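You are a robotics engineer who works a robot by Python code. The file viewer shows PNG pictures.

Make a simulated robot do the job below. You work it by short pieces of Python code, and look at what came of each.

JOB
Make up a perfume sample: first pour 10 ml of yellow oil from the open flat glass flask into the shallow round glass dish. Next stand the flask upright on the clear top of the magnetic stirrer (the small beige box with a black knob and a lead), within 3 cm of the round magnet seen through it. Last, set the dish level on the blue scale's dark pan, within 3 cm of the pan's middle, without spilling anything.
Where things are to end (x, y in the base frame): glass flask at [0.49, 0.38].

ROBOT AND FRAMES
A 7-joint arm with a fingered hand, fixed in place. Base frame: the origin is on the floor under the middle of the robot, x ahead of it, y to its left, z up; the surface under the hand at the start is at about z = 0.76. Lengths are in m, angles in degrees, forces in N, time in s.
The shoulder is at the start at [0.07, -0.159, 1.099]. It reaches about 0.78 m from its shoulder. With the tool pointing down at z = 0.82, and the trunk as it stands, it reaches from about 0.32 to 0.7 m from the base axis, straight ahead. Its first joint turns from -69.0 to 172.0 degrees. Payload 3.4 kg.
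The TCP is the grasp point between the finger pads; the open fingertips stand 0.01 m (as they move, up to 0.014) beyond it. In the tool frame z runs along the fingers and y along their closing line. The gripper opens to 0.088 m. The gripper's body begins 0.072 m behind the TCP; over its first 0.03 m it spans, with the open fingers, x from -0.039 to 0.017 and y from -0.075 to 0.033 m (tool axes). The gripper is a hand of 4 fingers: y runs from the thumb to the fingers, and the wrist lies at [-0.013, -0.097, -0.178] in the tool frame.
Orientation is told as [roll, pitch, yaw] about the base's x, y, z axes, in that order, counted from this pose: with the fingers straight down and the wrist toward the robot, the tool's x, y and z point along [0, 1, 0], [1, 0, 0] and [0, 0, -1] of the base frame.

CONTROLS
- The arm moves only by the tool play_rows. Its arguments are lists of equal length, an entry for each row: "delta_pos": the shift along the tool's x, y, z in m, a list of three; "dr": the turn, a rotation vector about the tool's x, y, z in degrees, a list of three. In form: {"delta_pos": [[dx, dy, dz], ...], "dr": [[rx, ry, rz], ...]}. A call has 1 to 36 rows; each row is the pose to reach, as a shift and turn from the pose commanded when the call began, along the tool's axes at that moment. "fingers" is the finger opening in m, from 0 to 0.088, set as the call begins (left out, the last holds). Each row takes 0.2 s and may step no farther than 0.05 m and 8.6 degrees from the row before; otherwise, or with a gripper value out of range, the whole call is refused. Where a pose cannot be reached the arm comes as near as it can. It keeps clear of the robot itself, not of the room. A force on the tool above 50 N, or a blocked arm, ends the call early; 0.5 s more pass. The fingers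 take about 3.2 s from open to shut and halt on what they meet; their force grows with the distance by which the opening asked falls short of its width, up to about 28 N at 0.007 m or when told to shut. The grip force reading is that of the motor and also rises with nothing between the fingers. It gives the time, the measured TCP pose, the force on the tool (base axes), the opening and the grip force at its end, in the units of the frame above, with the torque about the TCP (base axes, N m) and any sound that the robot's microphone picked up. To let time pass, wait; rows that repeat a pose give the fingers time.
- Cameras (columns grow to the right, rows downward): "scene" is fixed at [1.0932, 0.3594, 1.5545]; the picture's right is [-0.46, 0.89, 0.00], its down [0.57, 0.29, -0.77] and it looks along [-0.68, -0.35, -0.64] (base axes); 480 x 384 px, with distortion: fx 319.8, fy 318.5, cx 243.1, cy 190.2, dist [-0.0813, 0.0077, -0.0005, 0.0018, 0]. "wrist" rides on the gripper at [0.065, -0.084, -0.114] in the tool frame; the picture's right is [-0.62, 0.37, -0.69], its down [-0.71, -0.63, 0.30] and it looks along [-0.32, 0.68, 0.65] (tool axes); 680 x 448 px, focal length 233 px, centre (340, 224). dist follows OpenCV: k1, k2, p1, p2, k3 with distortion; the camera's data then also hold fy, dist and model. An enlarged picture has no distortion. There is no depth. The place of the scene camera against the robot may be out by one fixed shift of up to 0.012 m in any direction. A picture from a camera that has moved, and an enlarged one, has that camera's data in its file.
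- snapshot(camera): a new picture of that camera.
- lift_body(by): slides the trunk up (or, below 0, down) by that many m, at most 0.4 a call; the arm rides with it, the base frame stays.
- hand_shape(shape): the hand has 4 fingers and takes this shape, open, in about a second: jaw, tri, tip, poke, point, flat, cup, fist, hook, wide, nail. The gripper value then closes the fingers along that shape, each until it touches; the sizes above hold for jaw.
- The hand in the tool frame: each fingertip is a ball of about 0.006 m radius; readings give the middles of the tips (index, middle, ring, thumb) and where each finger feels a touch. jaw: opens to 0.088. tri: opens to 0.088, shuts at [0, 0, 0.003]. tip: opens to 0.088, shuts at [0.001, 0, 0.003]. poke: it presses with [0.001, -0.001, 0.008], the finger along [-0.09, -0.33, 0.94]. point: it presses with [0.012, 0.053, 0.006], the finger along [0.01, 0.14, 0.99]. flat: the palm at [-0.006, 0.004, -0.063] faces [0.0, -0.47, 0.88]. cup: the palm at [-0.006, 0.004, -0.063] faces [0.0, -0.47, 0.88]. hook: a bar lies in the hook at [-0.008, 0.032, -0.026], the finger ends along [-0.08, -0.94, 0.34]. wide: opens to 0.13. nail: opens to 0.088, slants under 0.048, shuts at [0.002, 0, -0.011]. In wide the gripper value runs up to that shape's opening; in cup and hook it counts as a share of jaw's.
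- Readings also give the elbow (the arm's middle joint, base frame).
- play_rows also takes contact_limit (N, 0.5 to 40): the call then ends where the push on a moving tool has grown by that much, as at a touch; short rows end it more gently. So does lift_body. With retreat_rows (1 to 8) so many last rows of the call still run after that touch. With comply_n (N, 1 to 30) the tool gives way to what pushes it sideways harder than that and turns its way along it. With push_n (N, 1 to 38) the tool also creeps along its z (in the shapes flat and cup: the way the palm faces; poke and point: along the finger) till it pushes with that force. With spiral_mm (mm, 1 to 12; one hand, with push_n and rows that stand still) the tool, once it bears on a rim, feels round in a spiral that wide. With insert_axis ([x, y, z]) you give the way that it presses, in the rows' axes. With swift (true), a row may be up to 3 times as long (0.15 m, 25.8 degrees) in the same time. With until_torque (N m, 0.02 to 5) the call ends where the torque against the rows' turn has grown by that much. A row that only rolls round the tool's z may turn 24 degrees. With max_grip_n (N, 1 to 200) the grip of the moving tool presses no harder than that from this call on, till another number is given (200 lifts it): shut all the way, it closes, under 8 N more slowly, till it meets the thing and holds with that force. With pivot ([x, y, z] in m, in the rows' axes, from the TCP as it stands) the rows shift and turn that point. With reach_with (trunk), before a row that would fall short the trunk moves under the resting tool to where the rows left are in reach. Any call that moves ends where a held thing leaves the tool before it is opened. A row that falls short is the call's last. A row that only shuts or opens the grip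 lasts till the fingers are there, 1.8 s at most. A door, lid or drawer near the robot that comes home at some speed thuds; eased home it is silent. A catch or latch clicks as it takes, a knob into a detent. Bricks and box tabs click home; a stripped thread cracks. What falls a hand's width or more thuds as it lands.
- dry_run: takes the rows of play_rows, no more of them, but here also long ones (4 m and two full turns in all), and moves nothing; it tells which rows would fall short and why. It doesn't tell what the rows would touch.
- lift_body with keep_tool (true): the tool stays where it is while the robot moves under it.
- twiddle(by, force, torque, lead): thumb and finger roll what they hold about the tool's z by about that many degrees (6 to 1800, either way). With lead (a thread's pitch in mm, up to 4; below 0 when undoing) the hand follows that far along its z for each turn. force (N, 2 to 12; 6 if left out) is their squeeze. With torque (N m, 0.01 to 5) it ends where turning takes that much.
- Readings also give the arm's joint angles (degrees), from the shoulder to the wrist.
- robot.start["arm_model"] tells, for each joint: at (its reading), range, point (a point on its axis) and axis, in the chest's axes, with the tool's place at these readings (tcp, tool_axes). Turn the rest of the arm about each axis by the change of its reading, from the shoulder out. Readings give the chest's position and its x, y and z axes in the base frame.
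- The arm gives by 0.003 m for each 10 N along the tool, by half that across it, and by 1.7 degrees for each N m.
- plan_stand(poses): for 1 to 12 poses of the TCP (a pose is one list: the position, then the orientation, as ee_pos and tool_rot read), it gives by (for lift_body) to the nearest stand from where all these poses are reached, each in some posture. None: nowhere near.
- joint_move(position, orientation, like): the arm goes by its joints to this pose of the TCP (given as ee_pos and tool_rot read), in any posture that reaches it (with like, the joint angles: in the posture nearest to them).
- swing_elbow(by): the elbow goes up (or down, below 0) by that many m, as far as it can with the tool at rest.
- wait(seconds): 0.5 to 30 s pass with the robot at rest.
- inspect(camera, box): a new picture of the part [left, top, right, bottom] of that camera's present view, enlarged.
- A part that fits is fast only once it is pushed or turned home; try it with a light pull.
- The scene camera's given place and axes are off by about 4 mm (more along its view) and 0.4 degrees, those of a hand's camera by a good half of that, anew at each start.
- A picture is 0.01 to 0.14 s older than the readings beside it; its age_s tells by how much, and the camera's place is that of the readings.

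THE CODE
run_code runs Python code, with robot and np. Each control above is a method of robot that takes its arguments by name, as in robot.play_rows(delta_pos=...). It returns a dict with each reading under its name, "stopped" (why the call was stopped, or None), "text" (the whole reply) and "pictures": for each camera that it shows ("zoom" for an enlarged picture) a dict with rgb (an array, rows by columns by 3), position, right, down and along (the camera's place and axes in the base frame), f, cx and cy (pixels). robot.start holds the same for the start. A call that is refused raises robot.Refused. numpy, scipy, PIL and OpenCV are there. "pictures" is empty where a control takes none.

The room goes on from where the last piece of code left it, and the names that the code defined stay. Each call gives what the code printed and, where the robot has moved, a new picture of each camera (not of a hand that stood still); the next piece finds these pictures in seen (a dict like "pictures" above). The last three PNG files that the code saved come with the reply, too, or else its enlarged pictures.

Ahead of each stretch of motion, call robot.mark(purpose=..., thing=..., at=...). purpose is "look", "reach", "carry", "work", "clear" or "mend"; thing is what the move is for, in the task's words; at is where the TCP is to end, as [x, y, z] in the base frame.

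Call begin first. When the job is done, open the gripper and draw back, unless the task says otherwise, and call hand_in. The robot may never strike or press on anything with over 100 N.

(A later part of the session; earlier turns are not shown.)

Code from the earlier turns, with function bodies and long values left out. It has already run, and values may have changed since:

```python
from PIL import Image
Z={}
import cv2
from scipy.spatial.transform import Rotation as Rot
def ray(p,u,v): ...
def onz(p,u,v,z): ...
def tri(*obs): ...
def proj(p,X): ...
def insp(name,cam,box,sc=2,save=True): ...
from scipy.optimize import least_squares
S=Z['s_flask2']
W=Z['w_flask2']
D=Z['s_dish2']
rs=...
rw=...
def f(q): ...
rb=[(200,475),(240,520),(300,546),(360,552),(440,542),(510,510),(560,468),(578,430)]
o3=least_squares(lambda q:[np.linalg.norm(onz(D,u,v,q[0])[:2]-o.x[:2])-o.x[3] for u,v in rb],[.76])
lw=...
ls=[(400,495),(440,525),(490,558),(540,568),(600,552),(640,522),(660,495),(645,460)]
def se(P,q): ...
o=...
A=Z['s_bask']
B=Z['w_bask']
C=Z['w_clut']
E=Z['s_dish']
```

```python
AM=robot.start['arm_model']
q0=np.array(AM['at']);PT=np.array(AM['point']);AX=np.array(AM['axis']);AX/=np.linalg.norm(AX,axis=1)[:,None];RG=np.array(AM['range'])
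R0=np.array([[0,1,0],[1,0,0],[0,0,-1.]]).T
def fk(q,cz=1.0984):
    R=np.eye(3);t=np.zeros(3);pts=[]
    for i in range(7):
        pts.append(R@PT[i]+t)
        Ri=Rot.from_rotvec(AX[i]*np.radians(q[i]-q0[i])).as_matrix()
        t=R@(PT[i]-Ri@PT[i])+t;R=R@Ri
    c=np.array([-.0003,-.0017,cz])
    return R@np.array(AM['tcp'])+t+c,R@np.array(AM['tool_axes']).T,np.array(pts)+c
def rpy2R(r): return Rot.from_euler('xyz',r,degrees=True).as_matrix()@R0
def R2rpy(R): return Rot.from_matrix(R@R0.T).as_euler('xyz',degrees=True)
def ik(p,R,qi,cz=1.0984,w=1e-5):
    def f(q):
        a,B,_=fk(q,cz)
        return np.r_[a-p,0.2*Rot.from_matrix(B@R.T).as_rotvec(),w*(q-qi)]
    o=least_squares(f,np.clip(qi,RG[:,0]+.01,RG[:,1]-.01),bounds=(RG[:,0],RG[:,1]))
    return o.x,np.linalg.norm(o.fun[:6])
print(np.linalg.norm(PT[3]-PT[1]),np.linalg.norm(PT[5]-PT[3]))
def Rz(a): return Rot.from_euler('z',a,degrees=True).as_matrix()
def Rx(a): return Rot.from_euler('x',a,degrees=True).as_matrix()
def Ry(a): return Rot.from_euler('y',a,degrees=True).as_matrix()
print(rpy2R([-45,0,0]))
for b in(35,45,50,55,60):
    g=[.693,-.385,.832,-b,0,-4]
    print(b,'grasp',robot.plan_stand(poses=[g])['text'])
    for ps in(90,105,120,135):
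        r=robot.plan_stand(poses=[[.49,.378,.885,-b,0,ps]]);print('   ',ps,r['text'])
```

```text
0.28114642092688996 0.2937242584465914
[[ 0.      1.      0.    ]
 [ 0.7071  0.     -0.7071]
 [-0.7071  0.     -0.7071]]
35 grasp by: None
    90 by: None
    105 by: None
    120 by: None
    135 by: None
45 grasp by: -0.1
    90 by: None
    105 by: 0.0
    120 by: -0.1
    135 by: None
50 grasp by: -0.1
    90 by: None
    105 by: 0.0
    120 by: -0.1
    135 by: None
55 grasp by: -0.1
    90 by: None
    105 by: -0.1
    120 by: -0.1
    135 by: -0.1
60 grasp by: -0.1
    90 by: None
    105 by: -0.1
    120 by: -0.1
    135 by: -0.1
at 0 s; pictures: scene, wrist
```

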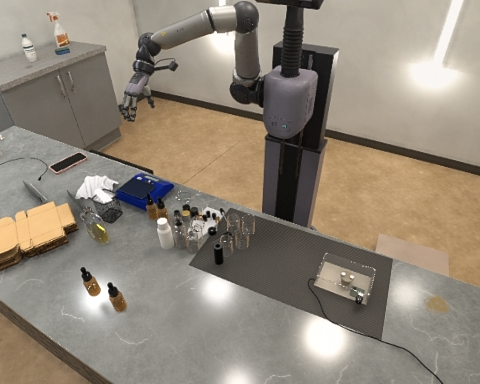

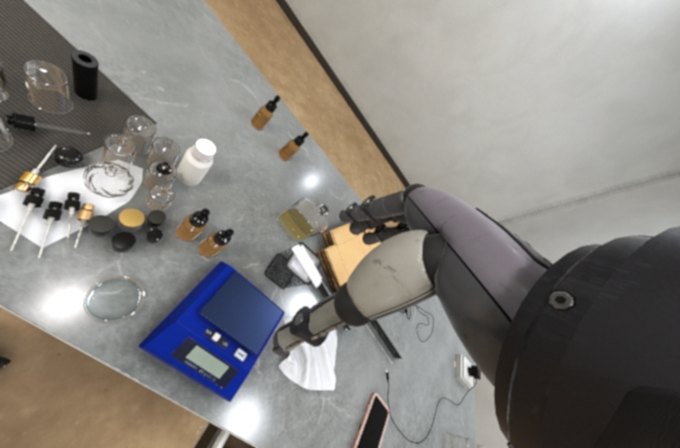

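```python
from scipy.spatial.transform import Slerp
cur_p=np.array(robot.start['ee_pos']);cur_R=rpy2R(robot.start['tool_rot'])
def rel(poses,p0=None,Rr=None):
    p0=cur_p if p0 is None else p0;Rr=cur_R if Rr is None else Rr
    return dict(delta_pos=[(Rr.T@(np.array(p)-p0)).tolist() for p,R in poses],dr=[Rot.from_matrix(Rr.T@R).as_rotvec(degrees=True).tolist() for p,R in poses])
def simpath(poses,q,cz,p0,Rr,n=8):
    for p,R in poses:
        sl=Slerp([0,1],Rot.from_matrix([Rr,R]));em=0
        for s in np.linspace(0,1,n+1)[1:]:
            q,e=ik(p0+(np.array(p)-p0)*s,sl(s).as_matrix(),q,cz);em=max(em,e)
        pts=fk(q,cz)[2]
        print(np.round(p,3),np.round(R2rpy(R)),'q',np.round(q),'err %.4f'%em,'elb',np.round(pts[3],2),'wr',np.round(pts[5],3))
        p0=np.array(p);Rr=R
    return q
b=50
for ps in(0,25,45):
    m=Rz(ps)@[0,-1,0]
    pp=np.array([.39,-.258,.825])-.07*m
    route=[([.69,-.33,.90],rpy2R([-b,0,-4])),([.693,-.385,.832],rpy2R([-b,0,-4])),([.68,-.385,.98],rpy2R([-b,0,-4])),([.42,-.26,.97],rpy2R([-b+20,0,ps])),(pp,rpy2R([-b+88,0,ps])),(pp+[0.03,0.03,.12],rpy2R([-b+20,0,ps+15])),([.44,.1,.97],rpy2R([-b,0,80])),([.49,.378,.92],rpy2R([-b,0,110])),([.49,.378,.885],rpy2R([-b,0,110]))]
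    print(ps);simpath(route,q0,1.0,cur_p,cur_R)
    print(robot.dry_run(**rel([(np.array(p)+[0,0,.1],R) for p,R in route]))['text'])
```

```text
0
[ 0.69 -0.33  0.9 ] [-50.   0.  -4.] q [ 104.  -22.  -64.   55. -151.   30.  162.] err 0.0000 elb [ 0.33 -0.08  1.06] wr [ 0.602 -0.195  1.024]
[ 0.693 -0.385  0.832] [-50.   0.  -4.] q [  96.  -13.  -65.   48. -151.   24.  164.] err 0.0000 elb [ 0.35 -0.12  1.02] wr [ 0.605 -0.25   0.956]
[ 0.68  -0.385  0.98 ] [-50.   0.  -4.] q [ 114.  -13.  -61.   51. -152.   33.  151.] err 0.0000 elb [ 0.33 -0.12  1.1 ] wr [ 0.592 -0.25   1.104]
[ 0.42 -0.26  0.97] [-30.   0.   0.] q [ 170.  -23.  -22.  123. -147.   18.  131.] err 0.0381 elb [ 0.14 -0.06  1.25] wr [ 0.362 -0.205  1.126]
[ 0.39  -0.188  0.825] [38.  0.  0.] q [154.  13. -31. 135. -85.  51.  73.] err 0.0290 elb [ 0.21 -0.24  1.23] wr [ 0.293 -0.307  0.957]
[ 0.42  -0.158  0.945] [-30.   0.  15.] q [ 170.  -23.   -4.  124. -152.   13.  138.] err 0.0647 elb [ 0.14 -0.05  1.25] wr [ 0.376 -0.123  1.087]
[0.44 0.1  0.97] [-50.   0.  80.] q [ 157.   13.   52.  127. -124.  -29.   48.] err 0.0749 elb [ 0.19 -0.2   1.25] wr [0.297 0.027 1.094]
[0.49  0.378 0.92 ] [-50.   0. 110.] q [113. -22.  71.  60. -82. -21. -35.] err 0.0000 elb [ 0.3  -0.03  1.09] wr [0.403 0.243 1.044]
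[0.49  0.378 0.885] [-50.   0. 110.] q [110. -23.  67.  61. -88. -18. -28.] err 0.0000 elb [ 0.31 -0.03  1.07] wr [0.403 0.243 1.009]
would fall short: row 1, 4, 5, 6, 7, 8, 9 (row 1: the arm would meet the robot's body; short by 0.139 m and 25.0 degrees; another posture of the arm reaches the last pose; with reach_with the robot looks for a place from which the rows are in reach)
fingertips at the last pose, as now bent (base frame): [[0.472, 0.425, 0.98], [0.481, 0.429, 0.99], [0.487, 0.431, 1.003], [0.508, 0.332, 0.985]]
25
[ 0.69 -0.33  0.9 ] [-50.   0.  -4.] q [ 104.  -22.  -64.   55. -151.   30.  162.] err 0.0000 elb [ 0.33 -0.08  1.06] wr [ 0.602 -0.195  1.024]
[ 0.693 -0.385  0.832] [-50.   0.  -4.] q [  96.  -13.  -65.   48. -151.   24.  164.] err 0.0000 elb [ 0.35 -0.12  1.02] wr [ 0.605 -0.25   0.956]
[ 0.68  -0.385  0.98 ] [-50.   0.  -4.] q [ 114.  -13.  -61.   51. -152.   33.  151.] err 0.0000 elb [ 0.33 -0.12  1.1 ] wr [ 0.592 -0.25   1.104]
[ 0.42 -0.26  0.97] [-30.   0.  25.] q [170. -23. -35. 130. -96.  39.  55.] err 0.0263 elb [ 0.14 -0.06  1.26] wr [ 0.316 -0.258  1.125]
[ 0.36  -0.195  0.825] [38.  0. 25.] q [ 146.   11.  -35.  125. -108.   67.   74.] err 0.0131 elb [ 0.24 -0.23  1.21] wr [ 0.323 -0.344  0.957]
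[ 0.39  -0.165  0.945] [-30.   0.  40.] q [170. -23. -28. 140. -81.  51.  31.] err 0.0610 elb [ 0.14 -0.06  1.25] wr [ 0.297 -0.232  1.074]
[0.44 0.1  0.97] [-50.   0.  80.] q [ 160.   11.   49.  127.   54.   26. -128.] err 0.0848 elb [ 0.18 -0.19  1.26] wr [0.297 0.027 1.094]
[0.49  0.378 0.92 ] [-50.   0. 110.] q [ 123.  -23.   58.   69.   71.    8. -172.] err 0.0192 elb [ 0.28 -0.03  1.12] wr [0.39  0.229 1.028]
[0.49  0.378 0.885] [-50.   0. 110.] q [ 117.  -23.   59.   67.   65.   10. -172.] err 0.0186 elb [ 0.3  -0.03  1.1 ] wr [0.393 0.231 0.997]
would fall short: row 1, 4, 5, 6, 7, 8, 9 (row 1: the arm would meet the robot's body; short by 0.139 m and 25.0 degrees; another posture of the arm reaches the last pose; with reach_with the robot looks for a place from which the rows are in reach)
fingertips at the last pose, as now bent (base frame): [[0.472, 0.425, 0.98], [0.481, 0.429, 0.99], [0.487, 0.431, 1.003], [0.508, 0.332, 0.985]]
45
[ 0.69 -0.33  0.9 ] [-50.   0.  -4.] q [ 104.  -22.  -64.   55. -151.   30.  162.] err 0.0000 elb [ 0.33 -0.08  1.06] wr [ 0.602 -0.195  1.024]
[ 0.693 -0.385  0.832] [-50.   0.  -4.] q [  96.  -13.  -65.   48. -151.   24.  164.] err 0.0000 elb [ 0.35 -0.12  1.02] wr [ 0.605 -0.25   0.956]
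[ 0.68  -0.385  0.98 ] [-50.   0.  -4.] q [ 114.  -13.  -61.   51. -152.   33.  151.] err 0.0000 elb [ 0.33 -0.12  1.1 ] wr [ 0.592 -0.25   1.104]
[ 0.42 -0.26  0.97] [-30.   0.  45.] q [170. -23. -41. 131. -96.  54.  37.] err 0.0026 elb [ 0.14 -0.07  1.26] wr [ 0.298 -0.277  1.129]
[ 0.341 -0.209  0.825] [38. -0. 45.] q [ 137.    5.  -38.  116. -118.   82.   67.] err 0.0000 elb [ 0.27 -0.2   1.19] wr [ 0.356 -0.362  0.957]
[ 0.371 -0.179  0.945] [-30.   0.  60.] q [170. -23. -38. 142. -93.  67.  18.] err 0.0348 elb [ 0.14 -0.07  1.26] wr [ 0.271 -0.264  1.085]
[0.44 0.1  0.97] [-50.   0.  80.] q [ 158.   12.   51.  127.   56.   28. -131.] err 0.0754 elb [ 0.19 -0.2   1.25] wr [0.297 0.027 1.094]
[0.49  0.378 0.92 ] [-50.   0. 110.] q [ 123.  -23.   58.   69.   71.    8. -172.] err 0.0192 elb [ 0.28 -0.03  1.12] wr [0.39  0.229 1.028]
[0.49  0.378 0.885] [-50.   0. 110.] q [ 117.  -23.   59.   67.   65.   10. -172.] err 0.0186 elb [ 0.3  -0.03  1.1 ] wr [0.393 0.231 0.997]
would fall short: row 1, 4, 5, 6, 7, 8, 9 (row 1: the arm would meet the robot's body; short by 0.139 m and 25.0 degrees; another posture of the arm reaches the last pose; with reach_with the robot looks for a place from which the rows are in reach)
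fingertips at the last pose, as now bent (base frame): [[0.472, 0.425, 0.98], [0.481, 0.429, 0.99], [0.487, 0.431, 1.003], [0.508, 0.332, 0.985]]
at 0 s; pictures: scene, wrist
```

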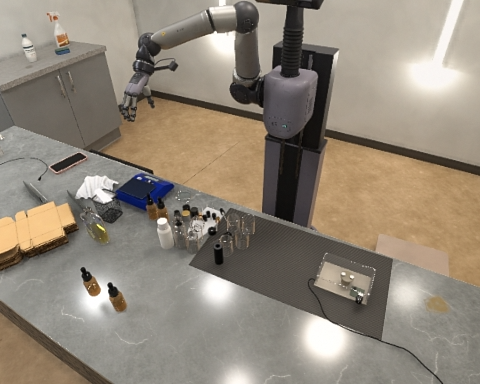

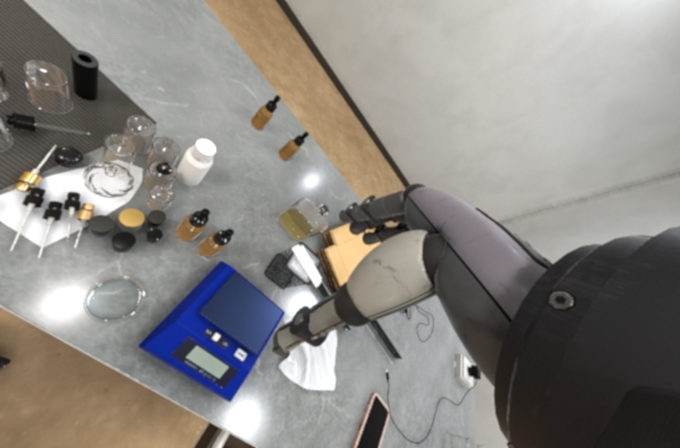

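```python
def swivel(pts):
    s,e,w=pts[1],pts[3],pts[5];n=(w-s)/np.linalg.norm(w-s)
    u=np.array([0,0,1.])-n*n[2];u/=np.linalg.norm(u);v=np.cross(n,u)  # v to the right
    return np.degrees(np.arctan2((e-s)@v,(e-s)@u))
def iks(p,R,sw,qi,cz):
    def f(q):
        a,B,pts=fk(q,cz)
        return np.r_[a-p,0.2*Rot.from_matrix(B@R.T).as_rotvec(),0.001*(swivel(pts)-sw)]
    o=least_squares(f,qi);return o.x,np.linalg.norm(o.fun)
m=Rz(45)@[0,-1,0];pp=np.array([.39,-.258,.825])-.07*m
keys={'grasp':([.693,-.385,.832],[-50,0,-4]),'mid':([.5,-.28,.97],[-40,0,25]),'prepour':([.39,-.24,.9],[0,0,45]),'pour':(pp,[38,0,45]),'after':([.42,-.15,.95],[-30,0,60]),'mid2':([.48,.1,.97],[-50,0,85]),'stir':([.49,.378,.885],[-50,0,110])}
for n,(p,r) in keys.items():
    q=np.array([100,0,-30,80,-120,40,90.])
    print(n)
    for sw in(0,20,40,60,80,100,120):
        q,e=iks(np.array(p),rpy2R(r),sw,q,1.0);print('  ',sw,np.round(q),'%.3f'%e,np.round(fk(q,1.0)[2][3],2))
print(swivel(fk(q0)[2]))
```

```text
grasp
   0 [110.   9.  -3.  48. -76. -35.  33.] 0.000 [ 0.34 -0.21  1.07]
   20 [109.  17.  15.  48. -95. -42.  34.] 0.000 [ 0.33 -0.24  1.06]
   40 [ 106.   25.   35.   48. -112.  -50.   31.] 0.000 [ 0.33 -0.26  1.05]
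   60 [  99.   31.   56.   48. -127.  -57.   27.] 0.000 [ 0.32 -0.28  1.02]
   80 [  90.   34.   79.   48. -142.  -63.   20.] 0.000 [ 0.32 -0.29  0.99]
   100 [  80.   34.  103.   48. -157.  -67.   12.] 0.000 [ 0.31 -0.29  0.96]
   120 [  71.   30.  126.   48. -173.  -69.    4.] 0.000 [ 0.31 -0.28  0.93]
mid
   0 [ 174.    1.  -13.  122. -115.   -2.   62.] 0.000 [ 0.13 -0.17  1.28]
   20 [176.  19.  -4. 122. -99. -19.  36.] 0.000 [ 0.12 -0.25  1.26]
   40 [ 176.   37.    5.  122. -103.  -36.   29.] 0.000 [ 0.11 -0.32  1.22]
   60 [ 171.   54.   18.  122. -108.  -53.   22.] 0.000 [ 0.12 -0.38  1.16]
   80 [ 151.   70.   45.  122. -115.  -69.   15.] 0.000 [ 0.14 -0.41  1.09]
   100 [  92.   74.  110.  122. -123.  -84.    6.] 0.000 [ 0.17 -0.42  1.02]
   120 [  57.   62.  153.  122. -134.  -97.   -4.] 0.000 [ 0.2  -0.4   0.94]
prepour
   0 [ 170.    6.  -31.  125. -127.   47.   66.] 0.000 [ 0.14 -0.2   1.27]
   20 [ 179.   22.  -24.  125. -152.   36.   86.] 0.000 [ 0.1  -0.27  1.26]
   40 [ 187.   39.  -19.  125. -188.   33.  116.] 0.000 [ 0.07 -0.34  1.21]
   60 [ 195.   56.  -17.  125. -219.   40.  143.] 0.000 [ 0.06 -0.4   1.15]
   80 [ 208.   73.  -20.  125. -240.   53.  158.] 0.000 [ 0.06 -0.43  1.08]
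   100 [ 303.   85. -106.  125. -254.   69.  166.] 0.000 [ 0.08 -0.44  1.  ]
   120 [ 368.   70. -161.  125. -264.   87.  170.] 0.000 [ 0.11 -0.43  0.92]
pour
   0 [ 148.   21.  -29.  116. -133.   67.   78.] 0.000 [ 0.23 -0.27  1.2 ]
   20 [ 156.   36.  -23.  116. -151.   57.   92.] 0.000 [ 0.18 -0.33  1.19]
   40 [ 165.   52.  -19.  116. -174.   52.  112.] 0.000 [ 0.14 -0.39  1.15]
   60 [ 176.   69.  -18.  116. -198.   53.  133.] 0.000 [ 0.1  -0.42  1.09]
   80 [ 216.   84.  -47.  116. -218.   61.  150.] 0.000 [ 0.08 -0.44  1.02]
   100 [ 337.   77. -157.  116. -234.   73.  162.] 0.000 [ 0.07 -0.43  0.94]
   120 [ 353.   60. -162.  116. -247.   88.  171.] 0.000 [ 0.08 -0.41  0.87]
after
   0 [ 186.   -1.   -9.  137. -107.   26.   39.] 0.000 [ 0.07 -0.16  1.28]
   20 [ 188.   18.   -2.  137. -151.   11.   77.] 0.000 [ 0.06 -0.25  1.27]
   40 [ 187.   37.    4.  137. -238.   17.  156.] 0.000 [ 0.07 -0.33  1.23]
   60 [ 183.   56.   14.  137. -260.   34.  172.] 0.000 [ 0.09 -0.39  1.17]
   80 [ 164.   73.   38.  137. -270.   52.  174.] 0.000 [ 0.12 -0.42  1.09]
   100 [  86.   77.  121.  137. -277.   70.  173.] 0.000 [ 0.15 -0.43  1.01]
   120 [  51.   62.  160.  137. -285.   88.  169.] 0.000 [ 0.19 -0.4   0.93]
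mid2
   0 [169.  -7.  32. 119. -30.  12. -37.] 0.000 [ 0.14 -0.11  1.27]
   20 [ 159.    8.   41.  119.   38.   14. -118.] 0.000 [ 0.19 -0.18  1.25]
   40 [ 146.   19.   54.  119.   58.   27. -150.] 0.000 [ 0.24 -0.23  1.22]
   60 [ 129.   28.   71.  119.   60.   42. -166.] 0.000 [ 0.28 -0.26  1.16]
   80 [ 109.   31.   90.  119.   57.   56. -177.] 0.000 [ 0.31 -0.28  1.08]
   100 [  89.   28.  109.  119.   52.   70. -188.] 0.000 [ 0.33 -0.27  1.01]
   120 [  72.   19.  126.  119.   44.   83. -200.] 0.000 [ 0.33 -0.23  0.93]
stir
   0 [ 134.  -41.   33.   61. -104.   12.   33.] 0.000 [0.23 0.04 1.12]
   20 [ 126.  -33.   45.   61. -168.    5.   81.] 0.000 [0.26 0.01 1.12]
   40 [ 117.  -26.   58.   61. -251.   11.  147.] 0.000 [ 0.29 -0.01  1.1 ]
   60 [ 107.  -22.   71.   61. -273.   21.  152.] 0.000 [ 0.31 -0.03  1.06]
   80 [  96.  -20.   84.   61. -287.   30.  148.] 0.000 [ 0.32 -0.04  1.03]
   100 [  85.  -20.   98.   61. -299.   39.  141.] 0.000 [ 0.32 -0.04  0.98]
   120 [  75.  -22.  111.   61. -310.   47.  133.] 0.000 [ 0.31 -0.03  0.94]
-24.753070504924665
at 0 s; pictures: none, as the robot has not moved
```

```python
def ring(a,b,n,z,N=72):
    t=np.linspace(0,2*np.pi,N)
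    return np.c_[a*np.sign(np.cos(t))*abs(np.cos(t))**(2/n),b*np.sign(np.sin(t))*abs(np.sin(t))**(2/n),np.full(N,z)]
def draw(p,curves,name,col=(255,0,0),img=None):
    im=(p['rgb'] if img is None else img).copy()
    for c in curves:
        cv2.polylines(im,[np.round((proj(p,c)-.5)*16).astype(np.int32)],False,col,1,cv2.LINE_AA,4)
    if name: Image.fromarray(im).save(name+'.png')
    return im
prof=[(.039,.018,3.2,0.001),(.040,.019,3.2,.051),(.040,.019,3.2,.098),(.037,.0175,3,.109),(.028,.015,2.6,.116),(.0115,.0115,2,.122),(.0115,.0115,2,.1363)]
cs=[ring(*r)@Rz(86.2).T+[.6929,-.3884,.761] for r in prof]
draw(S,cs,'o1');draw(W,cs,'o2');
```

```text
at 0 s; pictures: o1.png, o2.png
```

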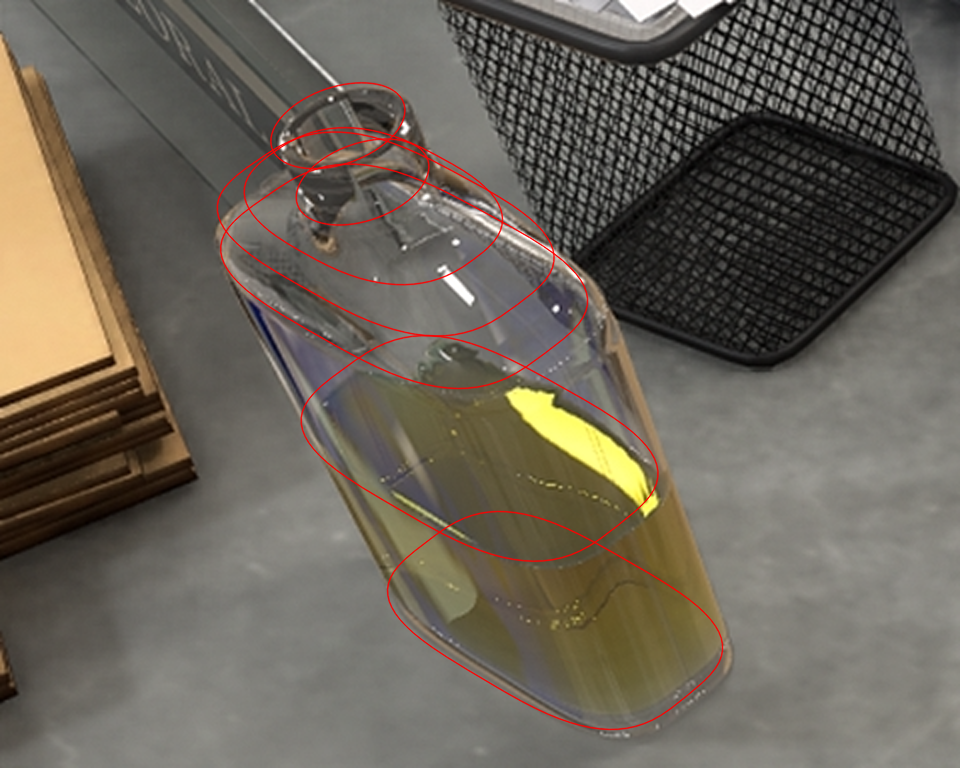

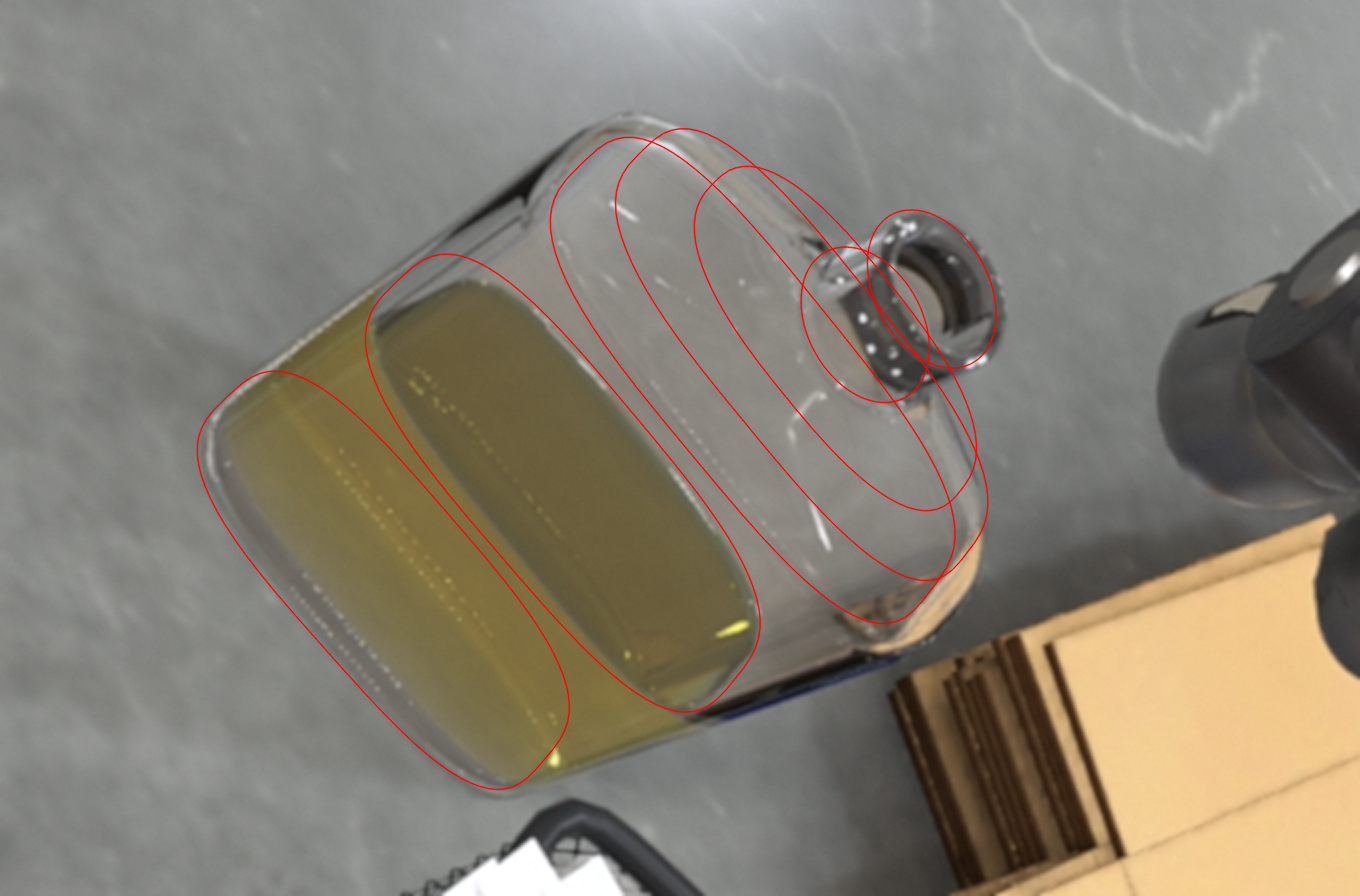

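```python
cz=1.0984-.08
pg=np.array([.6932,-.3844,.935]);Rg=rpy2R([-50,0,-4])
for sw in(15,25,35):
    qg,e=iks(pg,Rg,sw,np.array([109,17,15,48,-95,-42,34.]),cz);print(sw,np.round(qg,1),e)
qg,e=iks(pg,Rg,25,qg,cz)
for s in np.linspace(0,1,9):
    p,R,pts=fk(q0+(qg-q0)*s,cz);print(np.round(p,3),np.round(R2rpy(R)),np.round(p+R@[.065,-.084,-.114],3))
```

```text
15 [119.1  14.7   9.   48.5 -80.2 -43.3  21.6] 1.4620248936894545e-06
25 [118.   18.7  18.4  48.5 -89.7 -47.3  22.1] 1.2834885219744225e-06
35 [116.3  22.6  28.1  48.5 -98.6 -51.3  21.7] 1.6787336303329339e-06
[ 0.432 -0.337  1.039] [-0. -0.  0.] [ 0.348 -0.272  1.152]
[ 0.507 -0.342  1.022] [-13.  -3.   9.] [ 0.405 -0.27   1.114]
[ 0.577 -0.336  1.008] [-24.  -6.  17.] [ 0.459 -0.262  1.076]
[ 0.637 -0.325  0.997] [-34.  -9.  21.] [ 0.508 -0.25   1.043]
[ 0.682 -0.318  0.99 ] [-42. -11.  23.] [ 0.551 -0.238  1.016]
[ 0.712 -0.319  0.984] [-47. -12.  20.] [ 0.585 -0.23   0.996]
[ 0.723 -0.333  0.975] [-51. -11.  14.] [ 0.608 -0.228  0.981]
[ 0.717 -0.356  0.959] [-51.  -7.   6.] [ 0.619 -0.235  0.969]
[ 0.693 -0.384  0.935] [-50.  -0.  -4.] [ 0.618 -0.25   0.958]
at 0 s; pictures: none, as the robot has not moved
```

```python
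def show(r):
    print({k:v for k,v in r.items() if k not in('pictures','text','chest axes')})
robot.mark(purpose='reach',thing='glass flask',at=[.693,-.384,.828])
r=robot.lift_body(by=-.08)
r=robot.joint_move(position=pg.tolist(),orientation=[-50,0,-4],like=qg.tolist());show(r)
cur_p=pg.copy();cur_R=Rg.copy()
def boxof(p,X,pad=0):
    uv=proj(p,X);H,Wd=p['rgb'].shape[:2]
    return [int(max(0,uv[:,0].min()-pad)),int(max(0,uv[:,1].min()-pad)),int(min(Wd,uv[:,0].max()+pad)),int(min(H,uv[:,1].max()+pad))]
w=robot.snapshot(camera='wrist')['pictures']['wrist']
insp('w_flask3','wrist',boxof(w,np.vstack(cs),10));
```

```text
{'stopped': None, 'time_s': 4.8, 'ee_pos': [0.6939, -0.3842, 0.9347], 'tool_rot': [-50.1, 0.1, -4.1], 'ft_force': [-0.3, 0.2, -0.1], 'moment': [-0.02, -0.03, -0.01], 'grip_width': 0.0877, 'grip_force': 0.1, 'shape': 'jaw', 'fingertips': [[0.0052, 0.0488, 0.0027], [-0.0092, 0.0501, 0.003], [-0.0231, 0.0501, 0.0004], [0.0004, -0.0503, 0.0014]], 'joint angles': [119.1, 17.0, 14.3, 49.1, -85.9, -45.8, 22.1], 'elbow': [0.3167, -0.2322, 1.1272], 'trunk travel left (down, up)': [-0.641, 0.199], 'chest position': [0.0016, -0.0011, 1.0175]}
at 5 s; pictures: scene, wrist, w_flask3.png
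```

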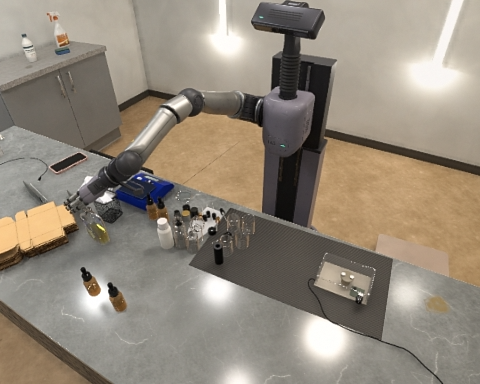

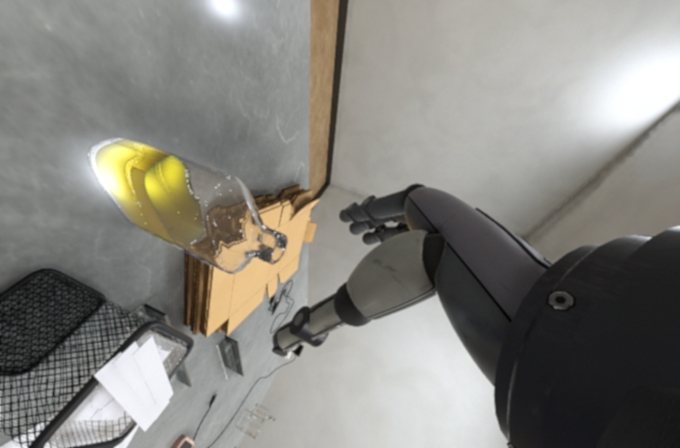

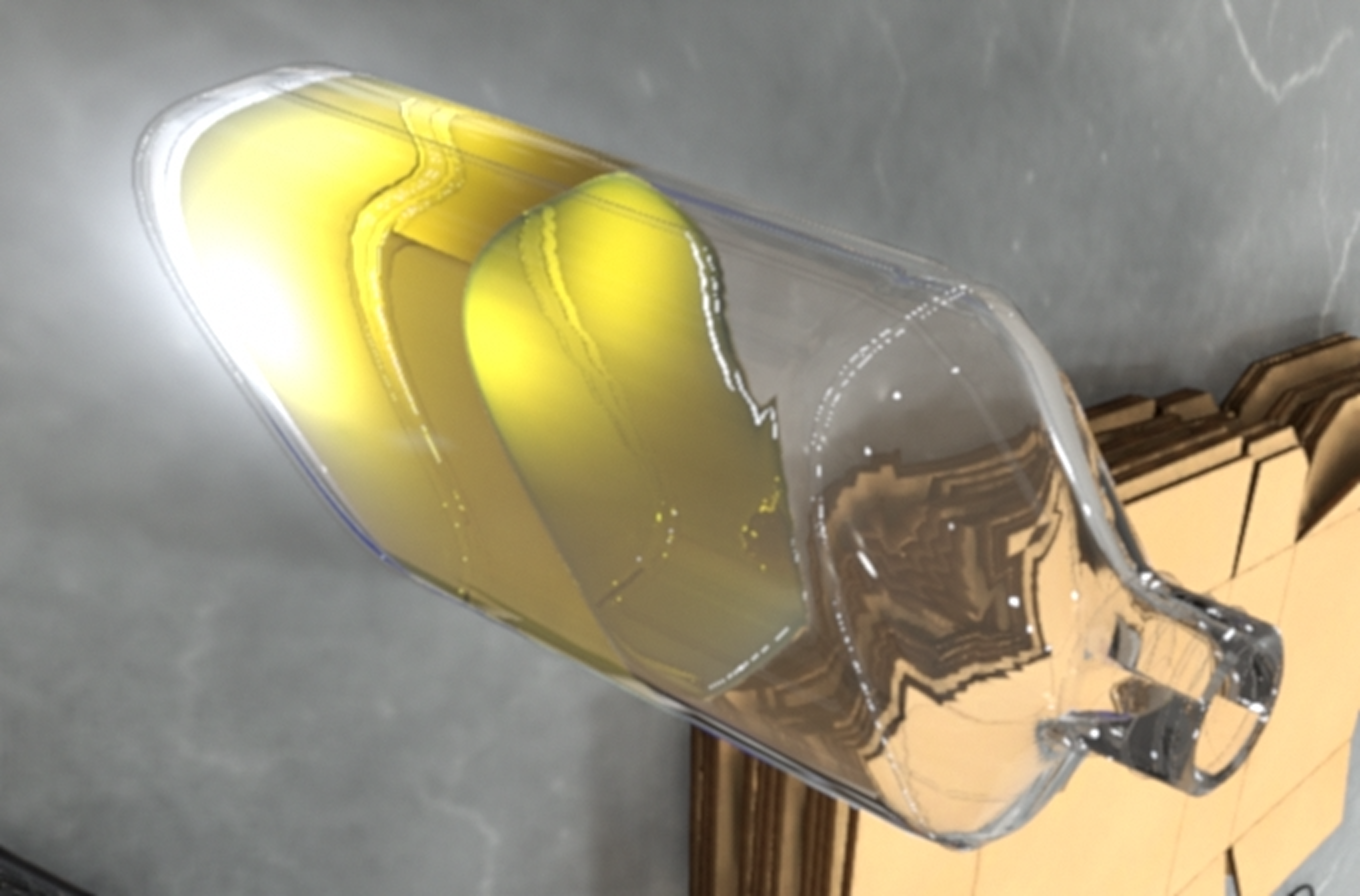

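```python
W3=Z['w_flask3']
print('mouth',tri((S,346,129),(W,944,290),(W3,1240,712)),tri((W,944,290),(W3,1240,712)))
sil={'w3':(W3,[(133,170),(150,120),(200,90),(260,68),(310,62),(400,85),(520,128),(640,170),(780,215),(900,255),(970,282),(1020,315),(1065,375),(145,235),(190,325),(250,410),(320,500),(380,560),(470,607),(620,686),(760,757),(880,820),(930,843),(970,850),(1020,825)]),
'w':(W,[(206,450),(222,403),(300,342),(380,279),(480,203),(570,138),(628,113),(680,128),(740,170),(230,520),(300,612),(380,700),(450,772),(500,796),(600,764),(720,722),(850,677),(920,648),(970,595),(983,535),(965,460)]),
's':(S,[(216,240),(235,203),(232,290),(300,418),(360,530),(405,615),(480,672),(560,722),(620,739),(680,720),(725,680),(735,650),(690,525),(650,412),(615,315),(580,265),(520,220)])}
def body(q):
    cx,cy,hd,a0,a1,b0,b1,n,z1,hs,m,zb=q[:12]
    rs=[(a0-.002,b0-.002,n,zb),(a0-.0006,b0-.0006,n,zb+.0008),(a0,b0,n,zb+.003)]
    for t in np.linspace(0,np.pi/2,12):
        k=np.cos(t)**m if t<1.57 else 0
        rs.append((.0115+(a1-.0115)*k,.0115+(b1-.0115)*k,2+(n-2)*k,z1+hs*np.sin(t)**m))
    return rs
def f(q):
    P=np.vstack([ring(*r) for r in body(q)])@Rz(q[2]).T+[q[0],q[1],.761];res=[]
    for i,(k,(p,pts)) in enumerate(sil.items()):
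        d=(P.mean(0)-p['position'])@p['along'];mm=d/p['f']
        uv=proj(p,P)+q[12+2*i:14+2*i]/mm
        from scipy.spatial import ConvexHull
        eq=ConvexHull(uv).equations
        res+=list((np.array(pts)@eq[:,:2].T+eq[:,2]).max(1)*mm)
        res+=list(q[12+2*i:14+2*i]*(.3,.2,.1)[i])
        mo={'w3':(1240,712),'w':(944,290),'s':(346,129)}[k]
        res+=list((proj(p,[q[0],q[1],q[18]])[0]+q[12+2*i:14+2*i]/mm-mo)*mm)
    return np.array(res)*1000
x0=np.r_[.693,-.388,86,.04,.042,.019,.019,3.2,.095,.025,1.2,0,np.zeros(6),.897]
o=least_squares(f,x0,x_scale=np.r_[.001,.001,1,.001,.001,.001,.001,.2,.002,.002,.1,.001,np.ones(7)*.001]);print(o.x,np.abs(o.fun).max(),o.fun.std());FQ=o.x
cs=[ring(*r)@Rz(FQ[2]).T+[FQ[0],FQ[1],.761] for r in body(FQ)]
draw(W3,cs,'o1');insp('s_h','scene',[50,150,170,246]);
```

```text
mouth (array([ 0.693 , -0.3881,  0.8986]), [0.0023, 0.0013, 0.0015]) (array([ 0.6935, -0.3893,  0.8992]), [0.0007, 0.0007])
[ 0.6938 -0.3907 85.4133  0.0401  0.0444  0.018   0.0198  3.2194  0.0941
  0.014   0.6016  0.0006  0.0003 -0.0006 -0.0014 -0.0004  0.0045  0.002
  0.899 ] 0.4545803757155135 0.21120010494391778
at 5 s; pictures: o1.png, s_h.png
```

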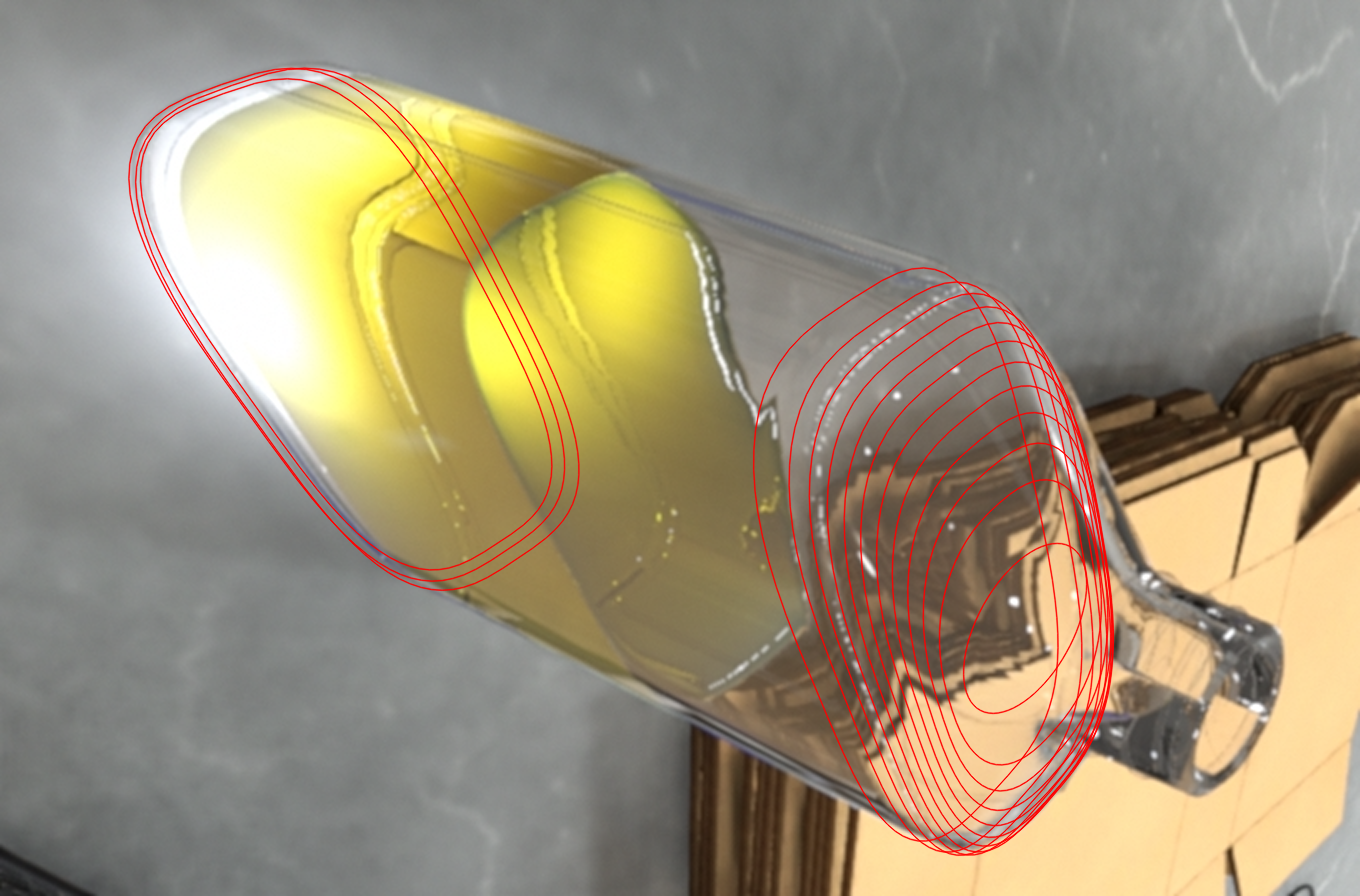

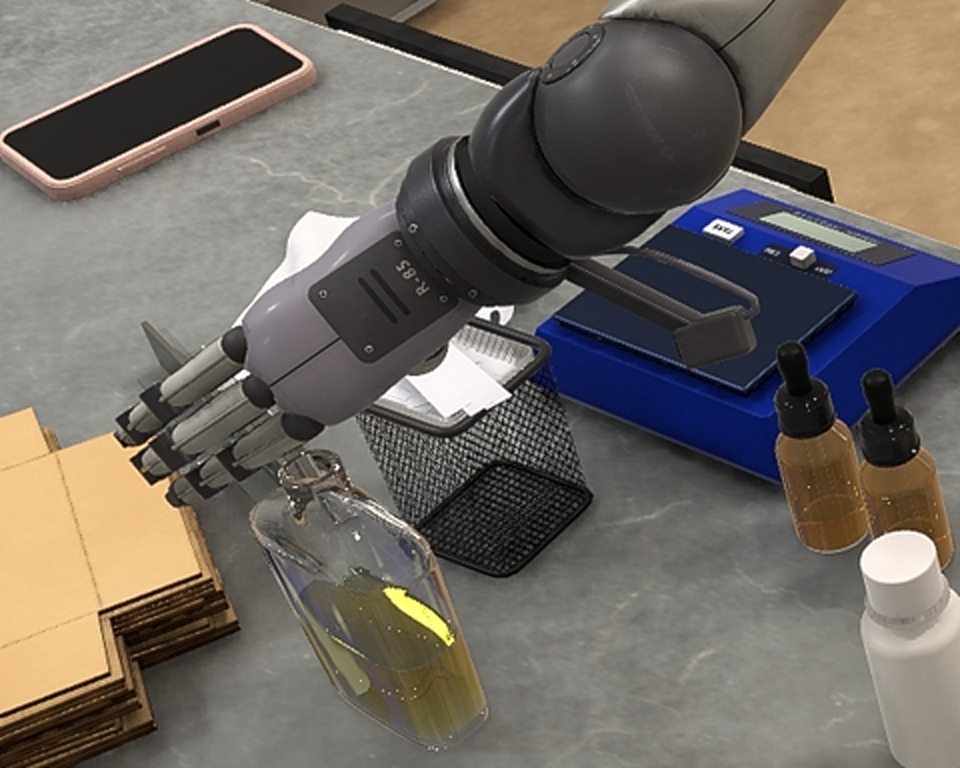

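```python
from scipy.interpolate import PchipInterpolator
gp=np.array([FQ[0],FQ[1],.828])+Rz(-4.6)@[0,.005,0];gr=[-50,0,-4.6]
tcpF=np.array([0,.005,.067]);lipF=np.array([0,-.009,.138])
def lip_pose(lip,psi,th):
    RF=Rz(psi)@Rx(th);return np.array(lip)+RF@(tcpF-lipF),rpy2R([-50+th,0,psi])
for ps in(35,45,60):
    m=Rz(ps)@[0,-1,0];L=np.array([.39,-.2585,.818])-.005*m
    route=[(gp,rpy2R(gr)),(gp+[-.005,0,.11],rpy2R(gr)),([.58,-.33,.975],rpy2R([-40,0,15])),([.46,-.27,.96],rpy2R([-15,0,ps-10])),lip_pose(L+[0,0,.06],ps,65),lip_pose(L,ps,82),lip_pose(L,ps,90),lip_pose(L+[0,0,.06],ps,65),([.46,-.2,.97],rpy2R([-15,0,ps+10])),([.55,-.05,.98],rpy2R([-45,0,70])),([.56,.2,.98],rpy2R([-50,0,90])),([.49,.378,.92],rpy2R([-50,0,110])),([.49,.378,.88],rpy2R([-50,0,110]))]
    print(ps);simpath(route,np.array(r['joint angles']),cz,cur_p,cur_R)
    print(robot.dry_run(**rel(route))['text'])
```

```text
35
[ 0.694 -0.386  0.828] [-50.   0.  -5.] q [106.  15.  11.  45. -91. -40.  35.] err 0.0000 elb [ 0.34 -0.23  1.07] wr [ 0.608 -0.25   0.952]
[ 0.689 -0.386  0.938] [-50.   0.  -5.] q [120.  17.  14.  50. -86. -46.  23.] err 0.0000 elb [ 0.32 -0.24  1.13] wr [ 0.603 -0.25   1.062]
[ 0.58  -0.33   0.975] [-40.   0.  15.] q [157.  31.   8.  99. -97. -34.  28.] err 0.0000 elb [ 0.19 -0.3   1.23] wr [ 0.459 -0.254  1.119]
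[ 0.46 -0.27  0.96] [-15.   0.  25.] q [170.  77.  27. 120. -91. -63.  10.] err 0.0000 elb [ 0.11 -0.43  1.09] wr [ 0.358 -0.28   1.135]
[ 0.347 -0.197  0.861] [15.  0. 35.] q [161. 115.  32. 135. -85. -77.   4.] err 0.0000 elb [ 0.06 -0.42  0.91] wr [ 0.301 -0.3    1.029]
[ 0.346 -0.195  0.822] [32.  0. 35.] q [161. 119.  24. 125. -76. -75.  -3.] err 0.0000 elb [ 0.05 -0.41  0.89] wr [ 0.326 -0.337  0.966]
[ 0.346 -0.196  0.832] [40.  0. 35.] q [164. 120.  22. 120. -70. -78.  -3.] err 0.0000 elb [ 0.06 -0.41  0.89] wr [ 0.338 -0.353  0.96 ]
[ 0.347 -0.197  0.861] [15.  0. 35.] q [162. 116.  32. 135. -86. -78.   4.] err 0.0000 elb [ 0.06 -0.42  0.91] wr [ 0.301 -0.3    1.029]
[ 0.46 -0.2   0.97] [-15.   0.  45.] q [163.  68.  33. 120. -76. -53.  -6.] err 0.0000 elb [ 0.13 -0.41  1.13] wr [ 0.367 -0.245  1.145]
[ 0.55 -0.05  0.98] [-45.   0.  70.] q [ 145.   37.   44.  115. -107.  -28.    6.] err 0.0000 elb [ 0.22 -0.31  1.2 ] wr [ 0.407 -0.101  1.115]
[0.56 0.2  0.98] [-50.   0.  90.] q [ 130.    2.   59.   87. -101.  -21.    2.] err 0.0000 elb [ 0.29 -0.14  1.19] wr [0.432 0.103 1.104]
[0.49  0.378 0.92 ] [-50.   0. 110.] q [111. -22.  69.  60. -86. -20. -31.] err 0.0000 elb [ 0.31 -0.03  1.1 ] wr [0.403 0.243 1.044]
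[0.49  0.378 0.88 ] [-50.   0. 110.] q [106. -23.  67.  61. -96. -17. -23.] err 0.0000 elb [ 0.31 -0.03  1.08] wr [0.403 0.243 1.004]
every row is in reach
fingertips at the last pose, as now bent (base frame): [[0.472, 0.423, 0.875], [0.48, 0.428, 0.885], [0.487, 0.43, 0.898], [0.508, 0.331, 0.879]]
45
[ 0.694 -0.386  0.828] [-50.   0.  -5.] q [106.  15.  11.  45. -91. -40.  35.] err 0.0000 elb [ 0.34 -0.23  1.07] wr [ 0.608 -0.25   0.952]
[ 0.689 -0.386  0.938] [-50.   0.  -5.] q [120.  17.  14.  50. -86. -46.  23.] err 0.0000 elb [ 0.32 -0.24  1.13] wr [ 0.603 -0.25   1.062]
[ 0.58  -0.33   0.975] [-40.   0.  15.] q [157.  31.   8.  99. -97. -34.  28.] err 0.0000 elb [ 0.19 -0.3   1.23] wr [ 0.459 -0.254  1.119]
[ 0.46 -0.27  0.96] [-15.   0.  35.] q [170.  79.  27. 118. -85. -62.  -5.] err 0.0000 elb [ 0.11 -0.43  1.08] wr [ 0.361 -0.298  1.135]
[ 0.337 -0.205  0.861] [15.  0. 45.] q [161. 114.  33. 132. -78. -80.  -8.] err 0.0000 elb [ 0.06 -0.42  0.92] wr [ 0.309 -0.315  1.029]
[ 0.335 -0.204  0.822] [32.  0. 45.] q [162. 115.  21. 120. -69. -79. -14.] err 0.0000 elb [ 0.06 -0.42  0.91] wr [ 0.341 -0.347  0.966]
[ 0.336 -0.205  0.832] [40.  0. 45.] q [167. 114.  17. 115. -62. -81. -13.] err 0.0000 elb [ 0.07 -0.42  0.91] wr [ 0.355 -0.361  0.96 ]
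[ 0.337 -0.205  0.861] [15.  0. 45.] q [162. 115.  32. 132. -79. -81.  -8.] err 0.0000 elb [ 0.06 -0.42  0.91] wr [ 0.309 -0.315  1.029]
[ 0.46 -0.2   0.97] [-15.   0.  55.] q [162.  69.  33. 117. -67. -53. -23.] err 0.0000 elb [ 0.13 -0.41  1.12] wr [ 0.377 -0.26   1.145]
[ 0.55 -0.05  0.98] [-45.   0.  70.] q [ 146.   36.   42.  115. -106.  -26.    7.] err 0.0000 elb [ 0.22 -0.31  1.2 ] wr [ 0.407 -0.101  1.115]
[0.56 0.2  0.98] [-50.   0.  90.] q [ 131.    1.   57.   87. -101.  -20.    2.] err 0.0000 elb [ 0.29 -0.14  1.19] wr [0.432 0.103 1.104]
[0.49  0.378 0.92 ] [-50.   0. 110.] q [111. -22.  69.  60. -85. -19. -32.] err 0.0000 elb [ 0.3  -0.03  1.1 ] wr [0.403 0.243 1.044]
[0.49  0.378 0.88 ] [-50.   0. 110.] q [106. -23.  67.  61. -96. -17. -23.] err 0.0000 elb [ 0.31 -0.03  1.08] wr [0.403 0.243 1.004]
every row is in reach
fingertips at the last pose, as now bent (base frame): [[0.472, 0.423, 0.875], [0.48, 0.428, 0.885], [0.487, 0.43, 0.898], [0.508, 0.331, 0.879]]
60
[ 0.694 -0.386  0.828] [-50.   0.  -5.] q [106.  15.  11.  45. -91. -40.  35.] err 0.0000 elb [ 0.34 -0.23  1.07] wr [ 0.608 -0.25   0.952]
[ 0.689 -0.386  0.938] [-50.   0.  -5.] q [120.  17.  14.  50. -86. -46.  23.] err 0.0000 elb [ 0.32 -0.24  1.13] wr [ 0.603 -0.25   1.062]
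[ 0.58  -0.33   0.975] [-40.   0.  15.] q [157.  31.   8.  99. -97. -34.  28.] err 0.0000 elb [ 0.19 -0.3   1.23] wr [ 0.459 -0.254  1.119]
[ 0.46 -0.27  0.96] [-15.   0.  50.] q [170.  80.  26. 113. -72. -61. -28.] err 0.0000 elb [ 0.11 -0.43  1.08] wr [ 0.372 -0.323  1.135]
[ 0.325 -0.221  0.861] [15.  0. 60.] q [161. 110.  32. 126. -69. -85. -25.] err 0.0000 elb [ 0.07 -0.43  0.93] wr [ 0.327 -0.334  1.029]
[ 0.323 -0.22   0.822] [32.  0. 60.] q [167. 105.  12. 114. -58. -82. -30.] err 0.0000 elb [ 0.08 -0.43  0.95] wr [ 0.365 -0.356  0.966]
[ 0.324 -0.22   0.832] [40. -0. 60.] q [170.  91.   0. 110. -41. -76. -37.] err 0.0040 elb [ 0.1  -0.44  1.01] wr [ 0.378 -0.368  0.961]
[ 0.325 -0.221  0.861] [15.  0. 60.] q [160. 110.  33. 126. -68. -84. -26.] err 0.0000 elb [ 0.06 -0.43  0.94] wr [ 0.327 -0.334  1.029]
[ 0.46 -0.2   0.97] [-15.   0.  70.] q [157.  69.  36. 111. -54. -56. -46.] err 0.0000 elb [ 0.14 -0.41  1.12] wr [ 0.395 -0.28   1.145]
[ 0.55 -0.05  0.98] [-45.   0.  70.] q [ 148.   34.   39.  115. -106.  -24.    9.] err 0.0000 elb [ 0.22 -0.3   1.21] wr [ 0.407 -0.101  1.115]
[0.56 0.2  0.98] [-50.   0.  90.] q [133.  -0.  55.  87. -99. -18.   3.] err 0.0000 elb [ 0.29 -0.13  1.2 ] wr [0.432 0.103 1.104]
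[0.49  0.378 0.92 ] [-50.   0. 110.] q [112. -23.  68.  60. -84. -19. -32.] err 0.0000 elb [ 0.3  -0.03  1.1 ] wr [0.403 0.243 1.044]
[0.49  0.378 0.88 ] [-50.   0. 110.] q [106. -23.  67.  61. -96. -17. -23.] err 0.0000 elb [ 0.31 -0.03  1.08] wr [0.403 0.243 1.004]
every row is in reach
fingertips at the last pose, as now bent (base frame): [[0.472, 0.423, 0.875], [0.48, 0.428, 0.885], [0.487, 0.43, 0.898], [0.508, 0.331, 0.879]]
at 5 s; pictures: scene, wrist
```

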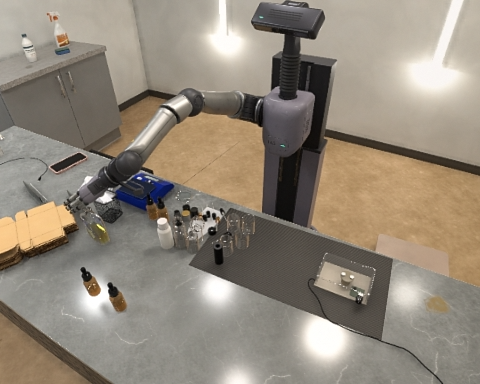

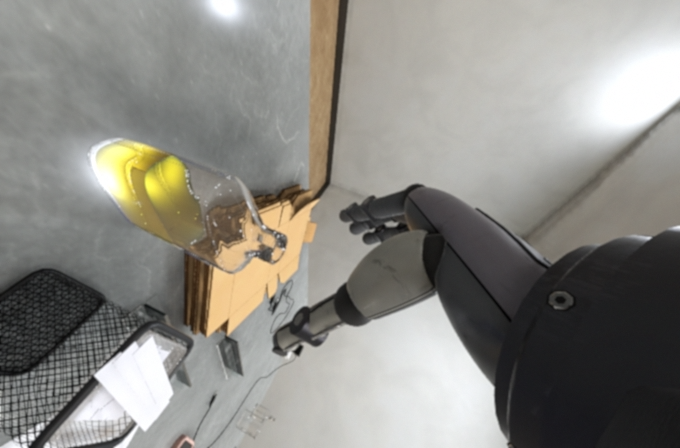

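```python
def play(poses,**kw):
    global cur_p,cur_R
    r=robot.play_rows(**rel(poses),**kw)
    if r['stopped'] is None:
        cur_p=np.array(poses[-1][0],float);cur_R=poses[-1][1]
    else:
        print('STOPPED',r['stopped']);cur_p=np.array(r['ee_pos']);cur_R=rpy2R(r['tool_rot'])
    return r
def path(wps,n=None,v=.035,w=6.5,ease=(1,1)):
    P=np.array([cur_p]+[p for p,R in wps],float)
    E=np.degrees(np.unwrap(np.radians([R2rpy(cur_R)]+[R2rpy(R) for p,R in wps]),axis=0))
    d=np.maximum(np.linalg.norm(np.diff(P,axis=0),axis=1)/v,np.linalg.norm(np.diff(E,axis=0),axis=1)/w)
    t=np.r_[0,np.cumsum(d)];sp=PchipInterpolator(t,np.c_[P,E])
    if n is None: n=int(np.ceil(t[-1]*1.05))+2
    wt=np.ones(n)
    if n>=4:
        if ease[0]: wt[:2]=[.35,.75]
        if ease[1]: wt[-2:]=[.7,.3]
    s=np.cumsum(wt)/wt.sum()*t[-1]
    return [(x[:3],rpy2R(x[3:])) for x in sp(s)]
r=play(path([(gp+[0,0,.018],rpy2R(gr))],v=.02),fingers=.066)
r=play(path([(gp,rpy2R(gr))],n=4),contact_limit=3,fingers=.056);show(r)
insp('s_h','scene',[55,175,155,255]);
```

```text
{'stopped': None, 'time_s': 7.9, 'ee_pos': [0.6955, -0.3856, 0.8275], 'tool_rot': [-50.1, 0.2, -4.7], 'ft_force': [0.1, -0.2, 0.2], 'moment': [0.01, 0.01, 0.04], 'grip_width': 0.0559, 'grip_force': 0.0, 'shape': 'jaw', 'fingertips': [[0.0053, 0.0344, 0.0026], [-0.0099, 0.0339, 0.0028], [-0.0229, 0.0341, 0.0], [-0.0003, -0.0337, 0.0024]], 'joint angles': [106.4, 14.2, 9.1, 45.5, -89.1, -39.8, 35.0], 'elbow': [0.3382, -0.2236, 1.0686], "joints allow a turn about the tool's z of": [40.0, -30.0], 'trunk travel left (down, up)': [-0.641, 0.199], 'chest position': [0.0017, -0.0011, 1.0175]}
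at 8 s; pictures: scene, wrist, s_h.png
```

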